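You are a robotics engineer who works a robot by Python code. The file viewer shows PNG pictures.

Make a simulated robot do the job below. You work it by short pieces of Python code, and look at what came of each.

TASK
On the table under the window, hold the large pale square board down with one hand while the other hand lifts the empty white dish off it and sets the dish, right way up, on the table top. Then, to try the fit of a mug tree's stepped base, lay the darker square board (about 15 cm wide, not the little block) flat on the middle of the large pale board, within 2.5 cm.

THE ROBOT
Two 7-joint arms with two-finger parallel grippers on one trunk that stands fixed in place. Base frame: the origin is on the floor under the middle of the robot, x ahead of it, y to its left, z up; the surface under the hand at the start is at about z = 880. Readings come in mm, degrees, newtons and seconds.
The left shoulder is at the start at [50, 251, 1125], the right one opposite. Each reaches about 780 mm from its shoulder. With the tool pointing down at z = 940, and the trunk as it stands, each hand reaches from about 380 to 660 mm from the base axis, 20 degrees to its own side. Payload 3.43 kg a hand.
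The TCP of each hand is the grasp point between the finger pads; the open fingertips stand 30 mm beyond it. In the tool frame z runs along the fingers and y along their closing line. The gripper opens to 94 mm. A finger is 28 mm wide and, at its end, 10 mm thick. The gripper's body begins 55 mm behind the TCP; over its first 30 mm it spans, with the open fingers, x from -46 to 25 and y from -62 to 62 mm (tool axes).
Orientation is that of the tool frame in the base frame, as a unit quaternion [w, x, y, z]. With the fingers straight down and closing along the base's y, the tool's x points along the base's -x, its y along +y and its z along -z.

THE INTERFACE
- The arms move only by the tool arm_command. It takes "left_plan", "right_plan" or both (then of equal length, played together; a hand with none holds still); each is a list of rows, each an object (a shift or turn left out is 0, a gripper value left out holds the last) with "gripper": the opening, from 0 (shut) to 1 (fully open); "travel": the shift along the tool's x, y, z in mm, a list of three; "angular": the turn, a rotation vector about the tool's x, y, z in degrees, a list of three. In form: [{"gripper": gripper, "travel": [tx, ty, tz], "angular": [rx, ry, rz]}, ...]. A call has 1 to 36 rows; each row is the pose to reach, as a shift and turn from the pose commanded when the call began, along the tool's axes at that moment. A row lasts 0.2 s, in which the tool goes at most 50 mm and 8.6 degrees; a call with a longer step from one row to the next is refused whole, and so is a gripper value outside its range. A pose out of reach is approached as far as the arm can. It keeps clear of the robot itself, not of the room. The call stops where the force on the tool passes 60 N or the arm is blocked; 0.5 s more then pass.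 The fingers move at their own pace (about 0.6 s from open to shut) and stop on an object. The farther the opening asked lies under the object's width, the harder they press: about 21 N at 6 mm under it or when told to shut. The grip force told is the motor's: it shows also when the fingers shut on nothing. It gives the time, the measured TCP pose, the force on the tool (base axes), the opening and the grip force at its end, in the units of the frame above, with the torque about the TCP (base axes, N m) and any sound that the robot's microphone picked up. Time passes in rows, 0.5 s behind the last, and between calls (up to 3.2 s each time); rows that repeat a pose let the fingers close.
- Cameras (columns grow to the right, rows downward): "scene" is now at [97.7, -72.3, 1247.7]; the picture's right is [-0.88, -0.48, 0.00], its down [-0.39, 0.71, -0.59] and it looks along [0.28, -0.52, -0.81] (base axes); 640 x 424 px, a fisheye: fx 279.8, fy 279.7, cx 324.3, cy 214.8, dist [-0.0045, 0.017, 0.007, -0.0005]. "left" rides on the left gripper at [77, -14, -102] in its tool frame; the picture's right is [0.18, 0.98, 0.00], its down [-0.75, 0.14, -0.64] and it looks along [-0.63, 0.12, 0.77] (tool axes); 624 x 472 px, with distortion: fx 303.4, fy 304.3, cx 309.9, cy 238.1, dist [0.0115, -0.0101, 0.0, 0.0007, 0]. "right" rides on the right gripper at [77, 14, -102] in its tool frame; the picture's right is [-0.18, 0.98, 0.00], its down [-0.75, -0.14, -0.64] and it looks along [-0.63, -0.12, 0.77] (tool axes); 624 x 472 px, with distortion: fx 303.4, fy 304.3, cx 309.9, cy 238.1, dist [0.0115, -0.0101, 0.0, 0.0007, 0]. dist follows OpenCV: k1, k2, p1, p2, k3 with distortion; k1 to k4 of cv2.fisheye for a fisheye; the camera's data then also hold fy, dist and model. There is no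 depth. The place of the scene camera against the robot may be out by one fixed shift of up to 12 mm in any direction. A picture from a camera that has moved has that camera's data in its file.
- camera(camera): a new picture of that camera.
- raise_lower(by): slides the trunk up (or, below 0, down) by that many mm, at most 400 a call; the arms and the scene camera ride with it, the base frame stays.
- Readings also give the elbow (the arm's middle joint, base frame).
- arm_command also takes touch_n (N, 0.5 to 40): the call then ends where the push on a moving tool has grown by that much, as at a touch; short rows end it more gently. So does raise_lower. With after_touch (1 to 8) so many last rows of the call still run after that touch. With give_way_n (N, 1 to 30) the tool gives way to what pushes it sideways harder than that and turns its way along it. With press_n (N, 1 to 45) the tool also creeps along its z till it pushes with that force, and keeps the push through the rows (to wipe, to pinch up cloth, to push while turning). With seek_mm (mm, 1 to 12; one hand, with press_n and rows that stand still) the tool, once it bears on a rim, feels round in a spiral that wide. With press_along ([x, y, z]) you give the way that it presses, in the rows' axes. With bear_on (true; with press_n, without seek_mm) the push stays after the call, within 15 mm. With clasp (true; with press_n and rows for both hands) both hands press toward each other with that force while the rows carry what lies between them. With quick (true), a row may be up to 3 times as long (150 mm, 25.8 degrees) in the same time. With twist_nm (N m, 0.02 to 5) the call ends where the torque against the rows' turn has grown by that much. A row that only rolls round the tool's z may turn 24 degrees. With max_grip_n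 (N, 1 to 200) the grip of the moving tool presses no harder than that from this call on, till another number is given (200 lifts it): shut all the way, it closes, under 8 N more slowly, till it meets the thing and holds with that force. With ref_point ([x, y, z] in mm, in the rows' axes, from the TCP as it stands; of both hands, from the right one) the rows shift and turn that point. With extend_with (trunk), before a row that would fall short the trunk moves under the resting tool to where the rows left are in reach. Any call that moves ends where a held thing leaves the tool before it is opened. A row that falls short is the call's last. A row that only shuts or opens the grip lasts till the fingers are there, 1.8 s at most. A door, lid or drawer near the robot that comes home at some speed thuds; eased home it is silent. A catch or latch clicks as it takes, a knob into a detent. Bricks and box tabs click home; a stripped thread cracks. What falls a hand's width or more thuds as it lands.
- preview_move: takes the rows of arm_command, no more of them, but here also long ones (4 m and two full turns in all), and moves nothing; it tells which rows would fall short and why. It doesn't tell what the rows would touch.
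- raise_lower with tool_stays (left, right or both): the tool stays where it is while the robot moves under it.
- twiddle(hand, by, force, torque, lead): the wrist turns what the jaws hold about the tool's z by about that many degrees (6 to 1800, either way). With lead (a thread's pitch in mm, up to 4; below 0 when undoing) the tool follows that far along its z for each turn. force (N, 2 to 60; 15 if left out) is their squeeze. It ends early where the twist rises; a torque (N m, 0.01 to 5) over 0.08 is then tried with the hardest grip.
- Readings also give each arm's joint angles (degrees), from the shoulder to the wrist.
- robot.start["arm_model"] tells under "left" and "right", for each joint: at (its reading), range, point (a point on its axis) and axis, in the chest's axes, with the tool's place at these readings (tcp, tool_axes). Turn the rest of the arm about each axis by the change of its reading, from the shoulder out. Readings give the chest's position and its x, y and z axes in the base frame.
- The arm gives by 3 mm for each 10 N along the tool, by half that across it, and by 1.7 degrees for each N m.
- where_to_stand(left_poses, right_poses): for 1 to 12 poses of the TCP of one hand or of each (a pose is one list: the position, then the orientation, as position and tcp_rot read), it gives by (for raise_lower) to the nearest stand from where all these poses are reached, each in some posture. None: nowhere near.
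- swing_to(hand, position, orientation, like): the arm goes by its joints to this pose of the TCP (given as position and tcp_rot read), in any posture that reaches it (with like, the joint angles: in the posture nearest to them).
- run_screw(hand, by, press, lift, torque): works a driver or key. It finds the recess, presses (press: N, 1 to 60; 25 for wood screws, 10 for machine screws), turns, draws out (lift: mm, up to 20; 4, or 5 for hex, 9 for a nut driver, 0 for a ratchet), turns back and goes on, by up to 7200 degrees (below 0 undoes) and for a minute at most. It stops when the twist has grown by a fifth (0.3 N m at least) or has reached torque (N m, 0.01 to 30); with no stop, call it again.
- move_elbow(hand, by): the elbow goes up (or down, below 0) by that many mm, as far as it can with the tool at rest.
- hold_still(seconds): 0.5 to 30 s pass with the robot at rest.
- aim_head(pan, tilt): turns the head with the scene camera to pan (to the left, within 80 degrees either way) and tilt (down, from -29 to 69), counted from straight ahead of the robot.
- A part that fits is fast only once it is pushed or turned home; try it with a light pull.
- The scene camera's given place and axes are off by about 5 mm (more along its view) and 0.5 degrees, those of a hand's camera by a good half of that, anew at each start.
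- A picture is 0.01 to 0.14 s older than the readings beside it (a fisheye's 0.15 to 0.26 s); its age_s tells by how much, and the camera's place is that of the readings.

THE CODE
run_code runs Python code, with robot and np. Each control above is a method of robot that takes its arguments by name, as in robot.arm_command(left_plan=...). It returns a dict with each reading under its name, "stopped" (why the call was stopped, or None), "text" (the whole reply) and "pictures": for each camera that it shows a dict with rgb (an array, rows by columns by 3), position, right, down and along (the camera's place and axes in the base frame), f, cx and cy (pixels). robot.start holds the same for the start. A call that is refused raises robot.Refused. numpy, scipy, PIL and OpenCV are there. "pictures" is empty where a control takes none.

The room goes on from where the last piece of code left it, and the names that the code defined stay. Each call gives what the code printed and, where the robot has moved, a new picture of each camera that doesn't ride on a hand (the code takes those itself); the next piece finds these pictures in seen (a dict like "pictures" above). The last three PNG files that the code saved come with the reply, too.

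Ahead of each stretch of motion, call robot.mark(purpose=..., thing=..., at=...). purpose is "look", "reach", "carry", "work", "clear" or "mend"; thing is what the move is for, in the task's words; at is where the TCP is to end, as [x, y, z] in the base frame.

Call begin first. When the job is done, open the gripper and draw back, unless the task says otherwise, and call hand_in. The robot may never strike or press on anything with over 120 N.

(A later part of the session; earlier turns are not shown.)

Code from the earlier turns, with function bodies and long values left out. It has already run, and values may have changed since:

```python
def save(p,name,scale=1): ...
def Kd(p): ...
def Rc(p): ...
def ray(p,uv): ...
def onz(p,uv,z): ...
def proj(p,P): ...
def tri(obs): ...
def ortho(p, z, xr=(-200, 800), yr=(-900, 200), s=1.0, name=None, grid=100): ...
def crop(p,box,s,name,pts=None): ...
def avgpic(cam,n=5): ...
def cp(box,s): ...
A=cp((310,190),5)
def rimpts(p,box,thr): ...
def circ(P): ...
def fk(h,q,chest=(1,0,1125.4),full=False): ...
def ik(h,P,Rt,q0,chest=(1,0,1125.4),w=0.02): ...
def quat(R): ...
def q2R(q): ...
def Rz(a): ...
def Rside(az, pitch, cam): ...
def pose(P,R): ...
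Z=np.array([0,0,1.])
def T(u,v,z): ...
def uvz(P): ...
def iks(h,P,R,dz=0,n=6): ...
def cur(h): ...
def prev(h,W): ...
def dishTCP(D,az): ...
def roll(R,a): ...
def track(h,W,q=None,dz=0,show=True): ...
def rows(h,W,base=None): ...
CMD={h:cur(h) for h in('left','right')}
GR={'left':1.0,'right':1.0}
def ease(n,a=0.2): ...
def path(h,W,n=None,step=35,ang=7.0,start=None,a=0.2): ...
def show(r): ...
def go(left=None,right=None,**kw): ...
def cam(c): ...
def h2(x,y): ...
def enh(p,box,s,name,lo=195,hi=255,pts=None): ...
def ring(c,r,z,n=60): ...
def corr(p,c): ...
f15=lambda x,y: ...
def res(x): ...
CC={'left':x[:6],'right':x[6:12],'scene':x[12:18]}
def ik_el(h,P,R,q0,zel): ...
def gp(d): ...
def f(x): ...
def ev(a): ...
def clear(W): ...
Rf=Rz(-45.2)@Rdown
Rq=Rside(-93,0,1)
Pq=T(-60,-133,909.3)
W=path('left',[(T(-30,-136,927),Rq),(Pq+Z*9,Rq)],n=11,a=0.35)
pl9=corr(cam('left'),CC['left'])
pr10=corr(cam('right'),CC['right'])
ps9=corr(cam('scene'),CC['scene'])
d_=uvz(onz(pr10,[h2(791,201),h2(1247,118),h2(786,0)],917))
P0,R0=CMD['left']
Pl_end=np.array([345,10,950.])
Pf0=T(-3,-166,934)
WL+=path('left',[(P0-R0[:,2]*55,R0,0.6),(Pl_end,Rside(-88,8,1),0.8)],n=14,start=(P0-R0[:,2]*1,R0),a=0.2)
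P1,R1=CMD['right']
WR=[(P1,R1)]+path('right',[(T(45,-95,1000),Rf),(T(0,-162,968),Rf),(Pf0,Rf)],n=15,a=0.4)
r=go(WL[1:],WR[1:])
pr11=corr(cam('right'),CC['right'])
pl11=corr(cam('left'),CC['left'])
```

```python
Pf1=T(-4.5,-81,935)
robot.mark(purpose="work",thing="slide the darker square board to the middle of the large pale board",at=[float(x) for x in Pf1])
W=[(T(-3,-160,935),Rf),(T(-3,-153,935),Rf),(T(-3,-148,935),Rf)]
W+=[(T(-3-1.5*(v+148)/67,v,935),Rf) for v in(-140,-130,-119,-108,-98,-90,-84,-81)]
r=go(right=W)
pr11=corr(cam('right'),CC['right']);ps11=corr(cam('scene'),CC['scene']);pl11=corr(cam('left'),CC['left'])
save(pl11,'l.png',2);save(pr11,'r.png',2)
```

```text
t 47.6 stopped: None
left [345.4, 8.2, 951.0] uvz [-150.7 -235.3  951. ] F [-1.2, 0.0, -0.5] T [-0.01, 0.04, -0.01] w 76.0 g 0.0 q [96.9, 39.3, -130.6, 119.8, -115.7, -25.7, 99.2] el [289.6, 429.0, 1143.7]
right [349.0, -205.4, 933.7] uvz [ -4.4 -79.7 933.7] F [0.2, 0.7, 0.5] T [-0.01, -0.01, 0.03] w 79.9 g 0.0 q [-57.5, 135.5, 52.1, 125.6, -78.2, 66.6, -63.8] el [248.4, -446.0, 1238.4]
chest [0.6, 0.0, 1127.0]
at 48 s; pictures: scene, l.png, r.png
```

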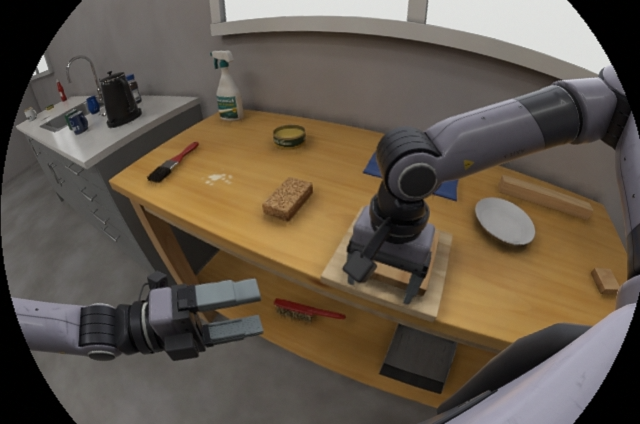

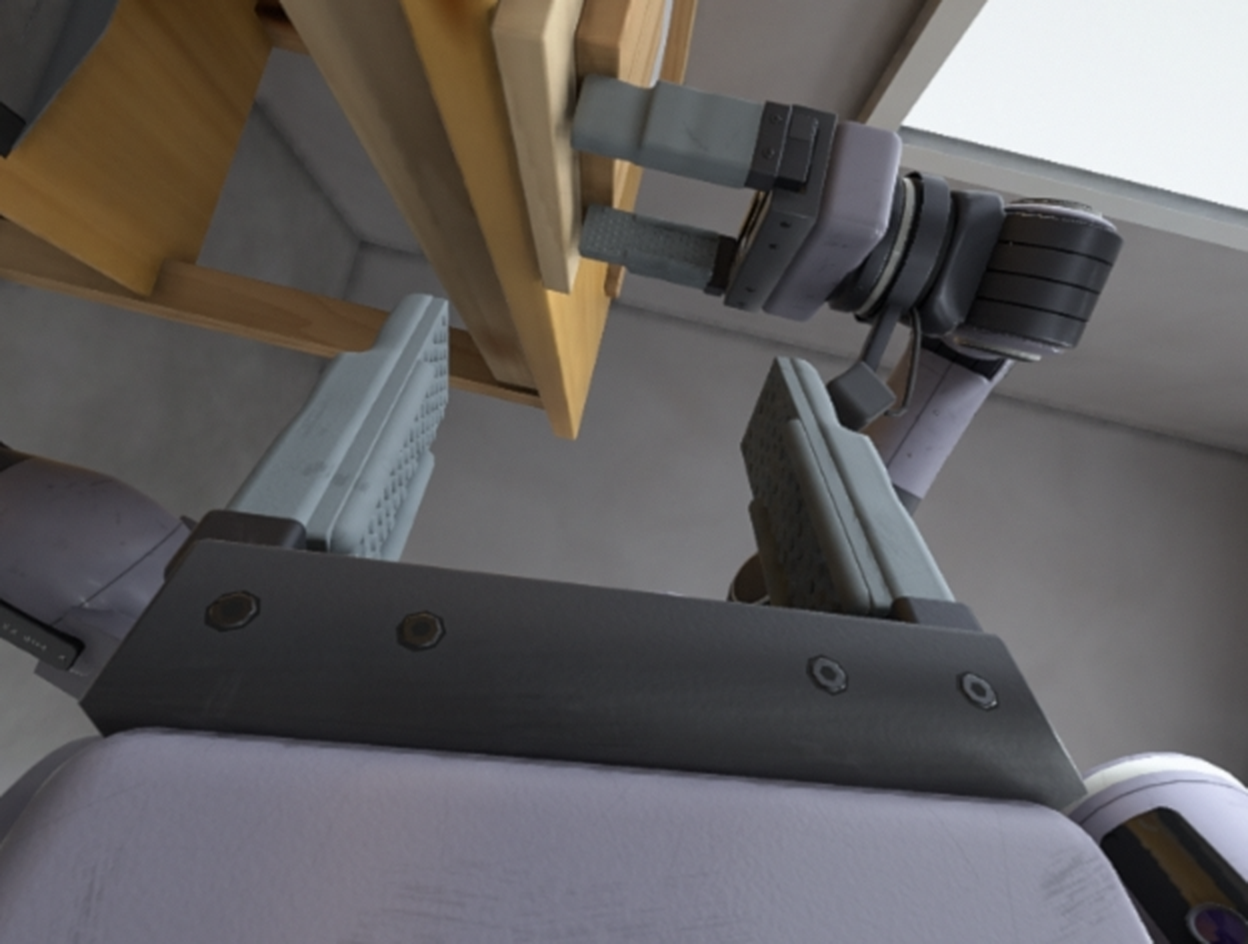

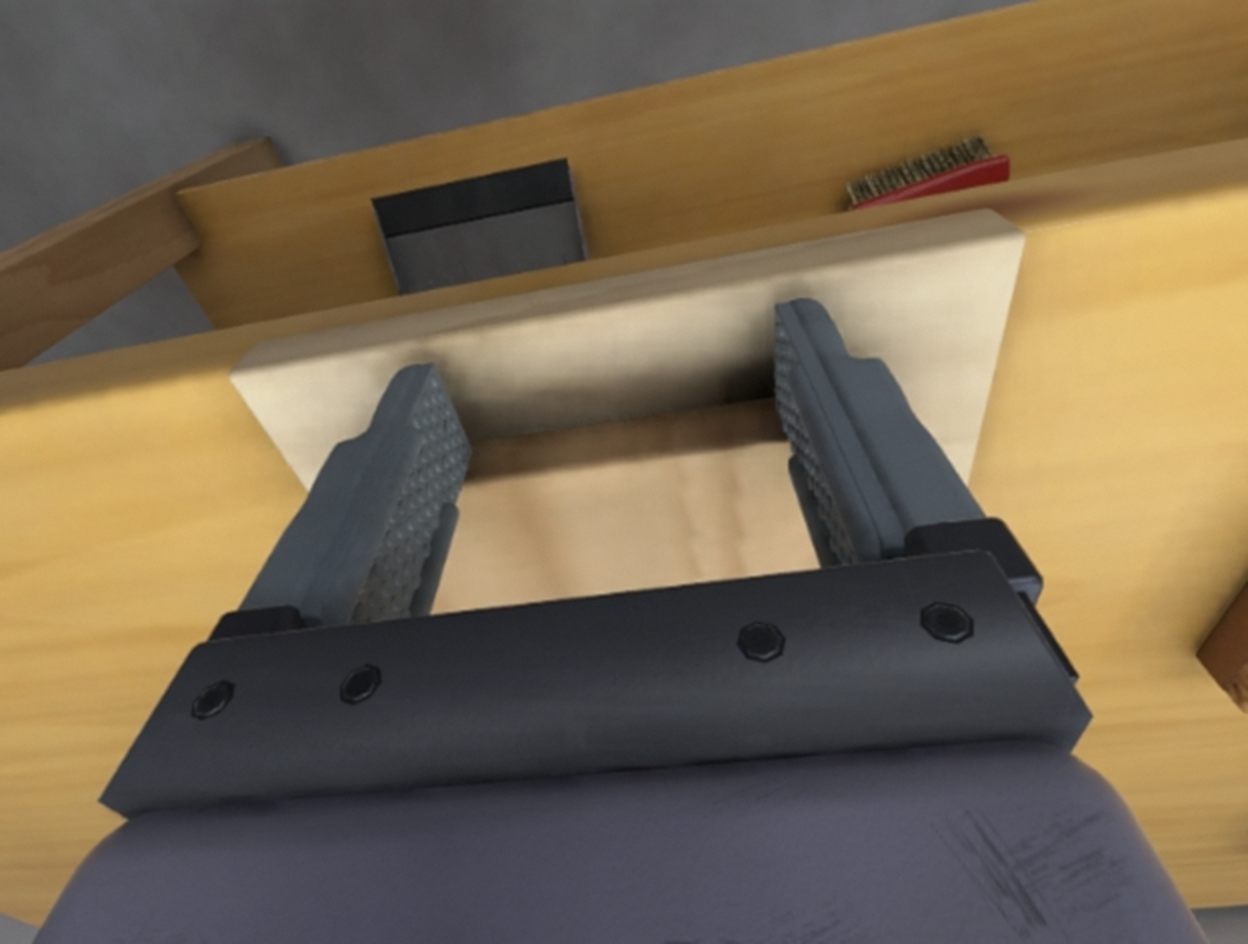

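```python
Pe=T(150,-40,1090)
robot.mark(purpose="clear",thing="darker square board",at=[float(x) for x in Pe])
W=path('right',[(T(-4.5,-89,941),Rf),(T(0,-90,995),Rf,0.9),(Pe,Rf,1.0)],n=10,a=0.3)
print(robot.preview_move(right_plan=rows('right',W))['text'])
r=go(right=W)
ps12=corr(avgpic('scene',4),CC['scene']);pr12=corr(cam('right'),CC['right'])
crop(ps12,(310,190,590,350),5,'a.png');ortho(ps12,917,(200,600),(-450,-50),2.5,'b.png',50);save(pr12,'r.png',2)
```

```text
every row is in reach
t 50.2 stopped: None
left [345.3, 8.3, 951.0] uvz [-150.7 -235.5  951. ] F [0.1, -0.5, 0.6] T [0.01, -0.03, 0.0] w 76.0 g 0.1 q [97.2, 39.4, -130.6, 119.9, -115.7, -25.7, 99.3] el [289.6, 429.0, 1143.7]
right [267.2, -340.5, 1089.5] uvz [ 148.4  -39.8 1089.5] F [-0.7, 0.3, 0.1] T [-0.02, -0.01, 0.04] w 92.4 g 0.0 q [-26.2, 99.3, 59.6, 130.5, -60.7, 109.0, -82.6] el [88.9, -539.5, 1181.9]
chest [0.3, 0.5, 1125.8]
at 50 s; pictures: scene, a.png, b.png, r.png
```

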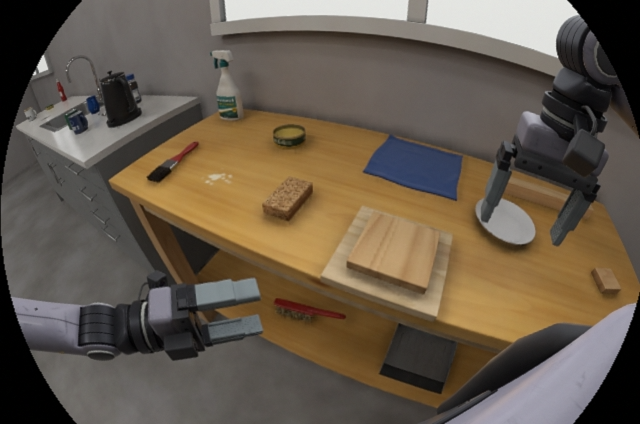

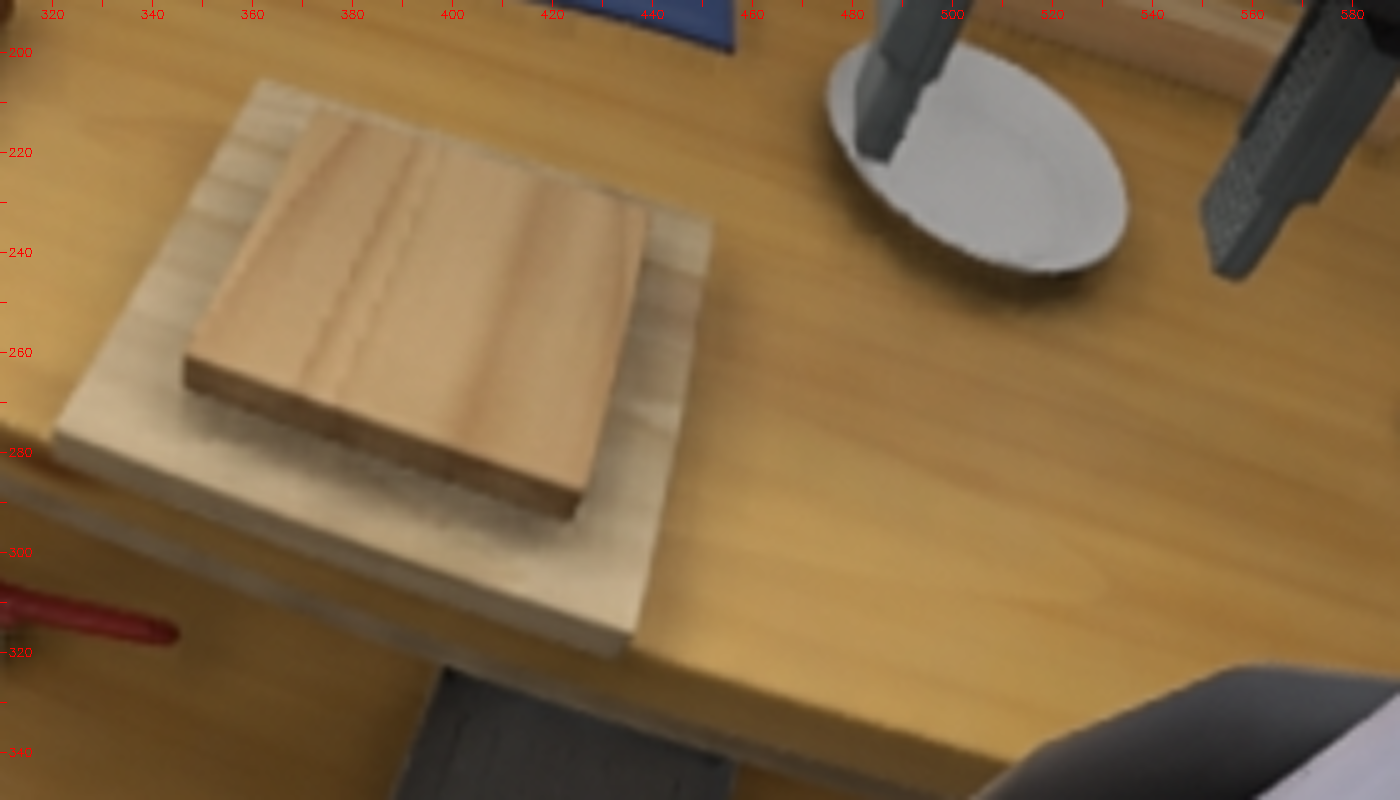

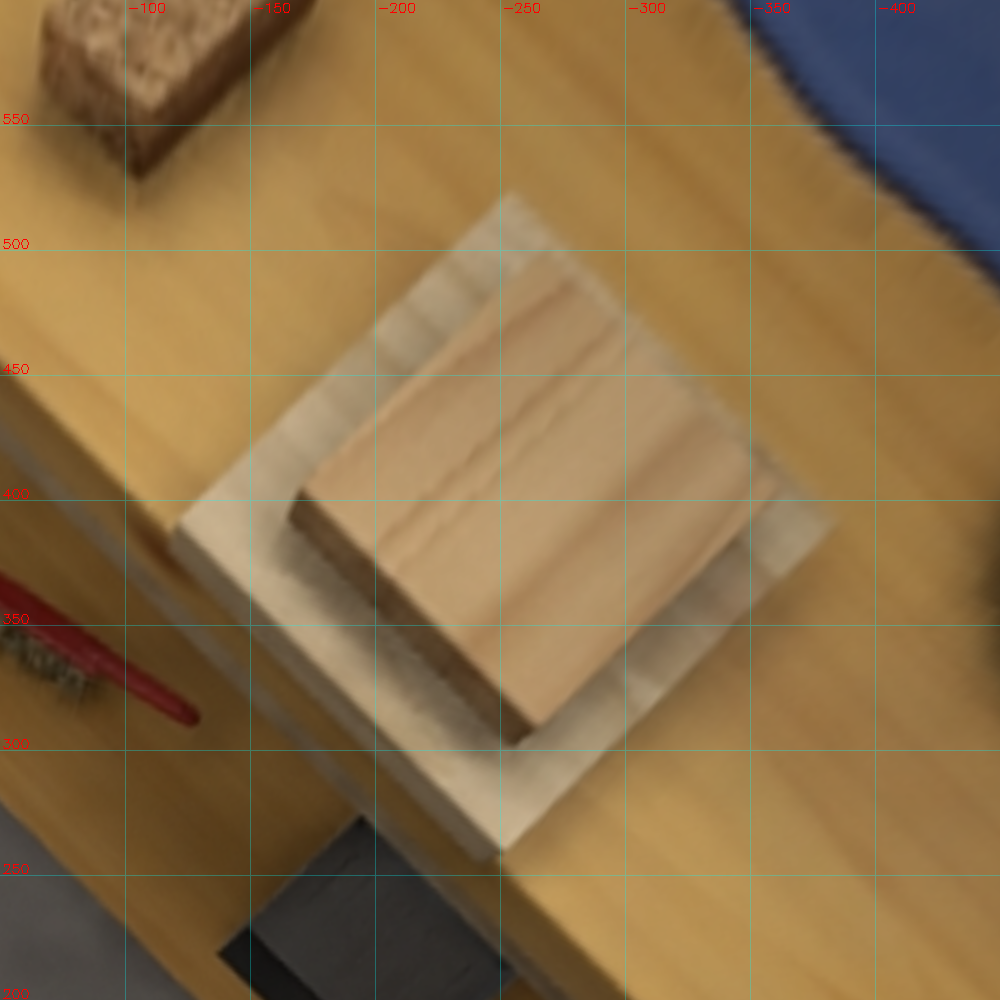

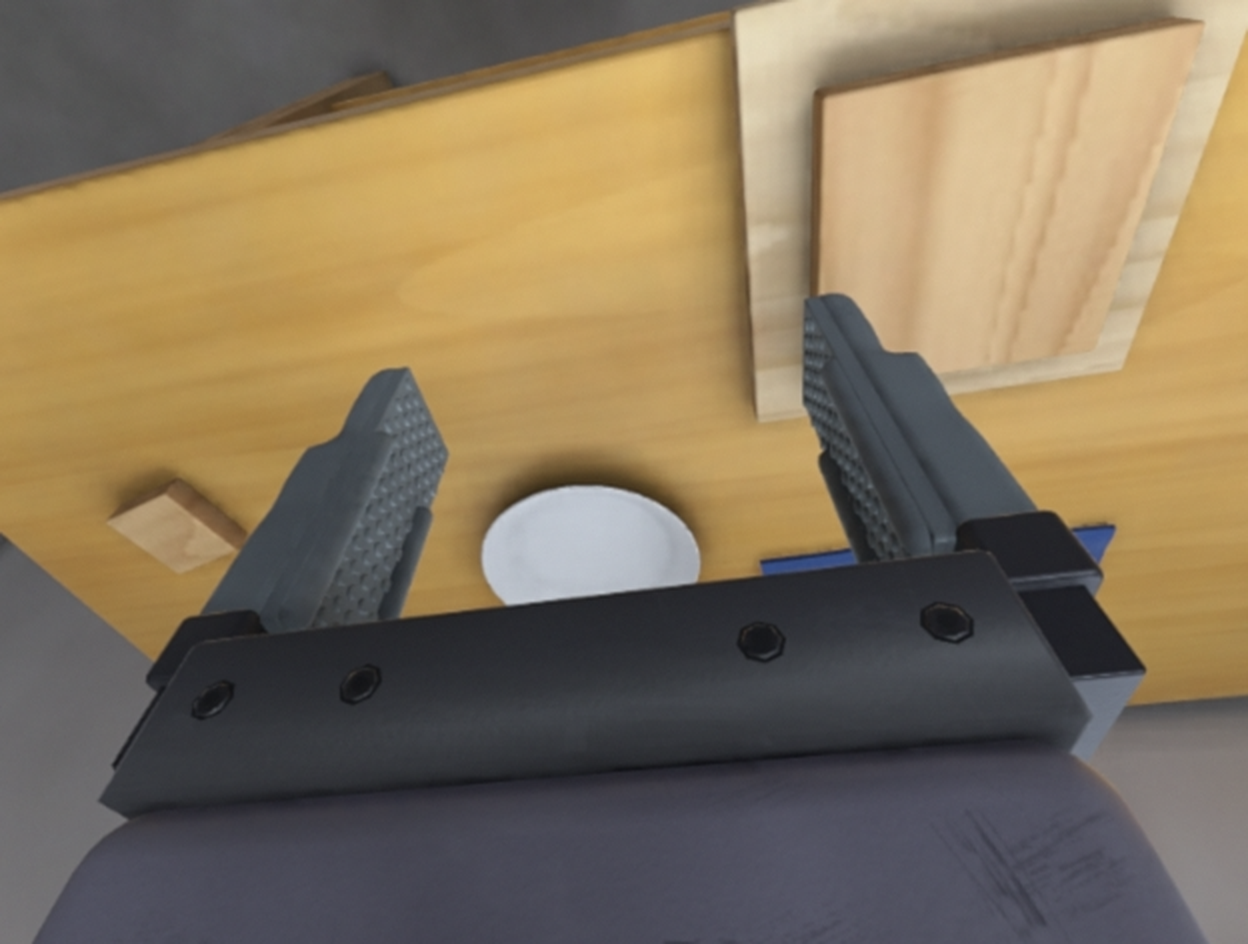

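```python
d=onz(ps12,[A(187,352),A(583,491),A(648,208),A(318,108)],917).mean(0);p=onz(ps12,[A(53,428),A(712,217),A(258,77),A(633,632)],899).mean(0)
print('scene',d,p,np.linalg.norm((d-p)[:2]))
d=onz(pr12,[h2(822,93),h2(1094,350)],917).mean(0);p=onz(pr12,[h2(734,11),h2(1121,370)],899).mean(0)
print('right',d,p,np.linalg.norm((d-p)[:2]))
```

```text
scene [ 405.4 -266.5  917. ] [ 404.8 -263.8  899. ] 2.7497788470167728
right [ 405.4 -265.8  917. ] [ 405.3 -264.3  899. ] 1.4623619786434958
at 50 s; pictures: none, as the robot has not moved
```

Request:
hand_in()

```text
Handed in.
```

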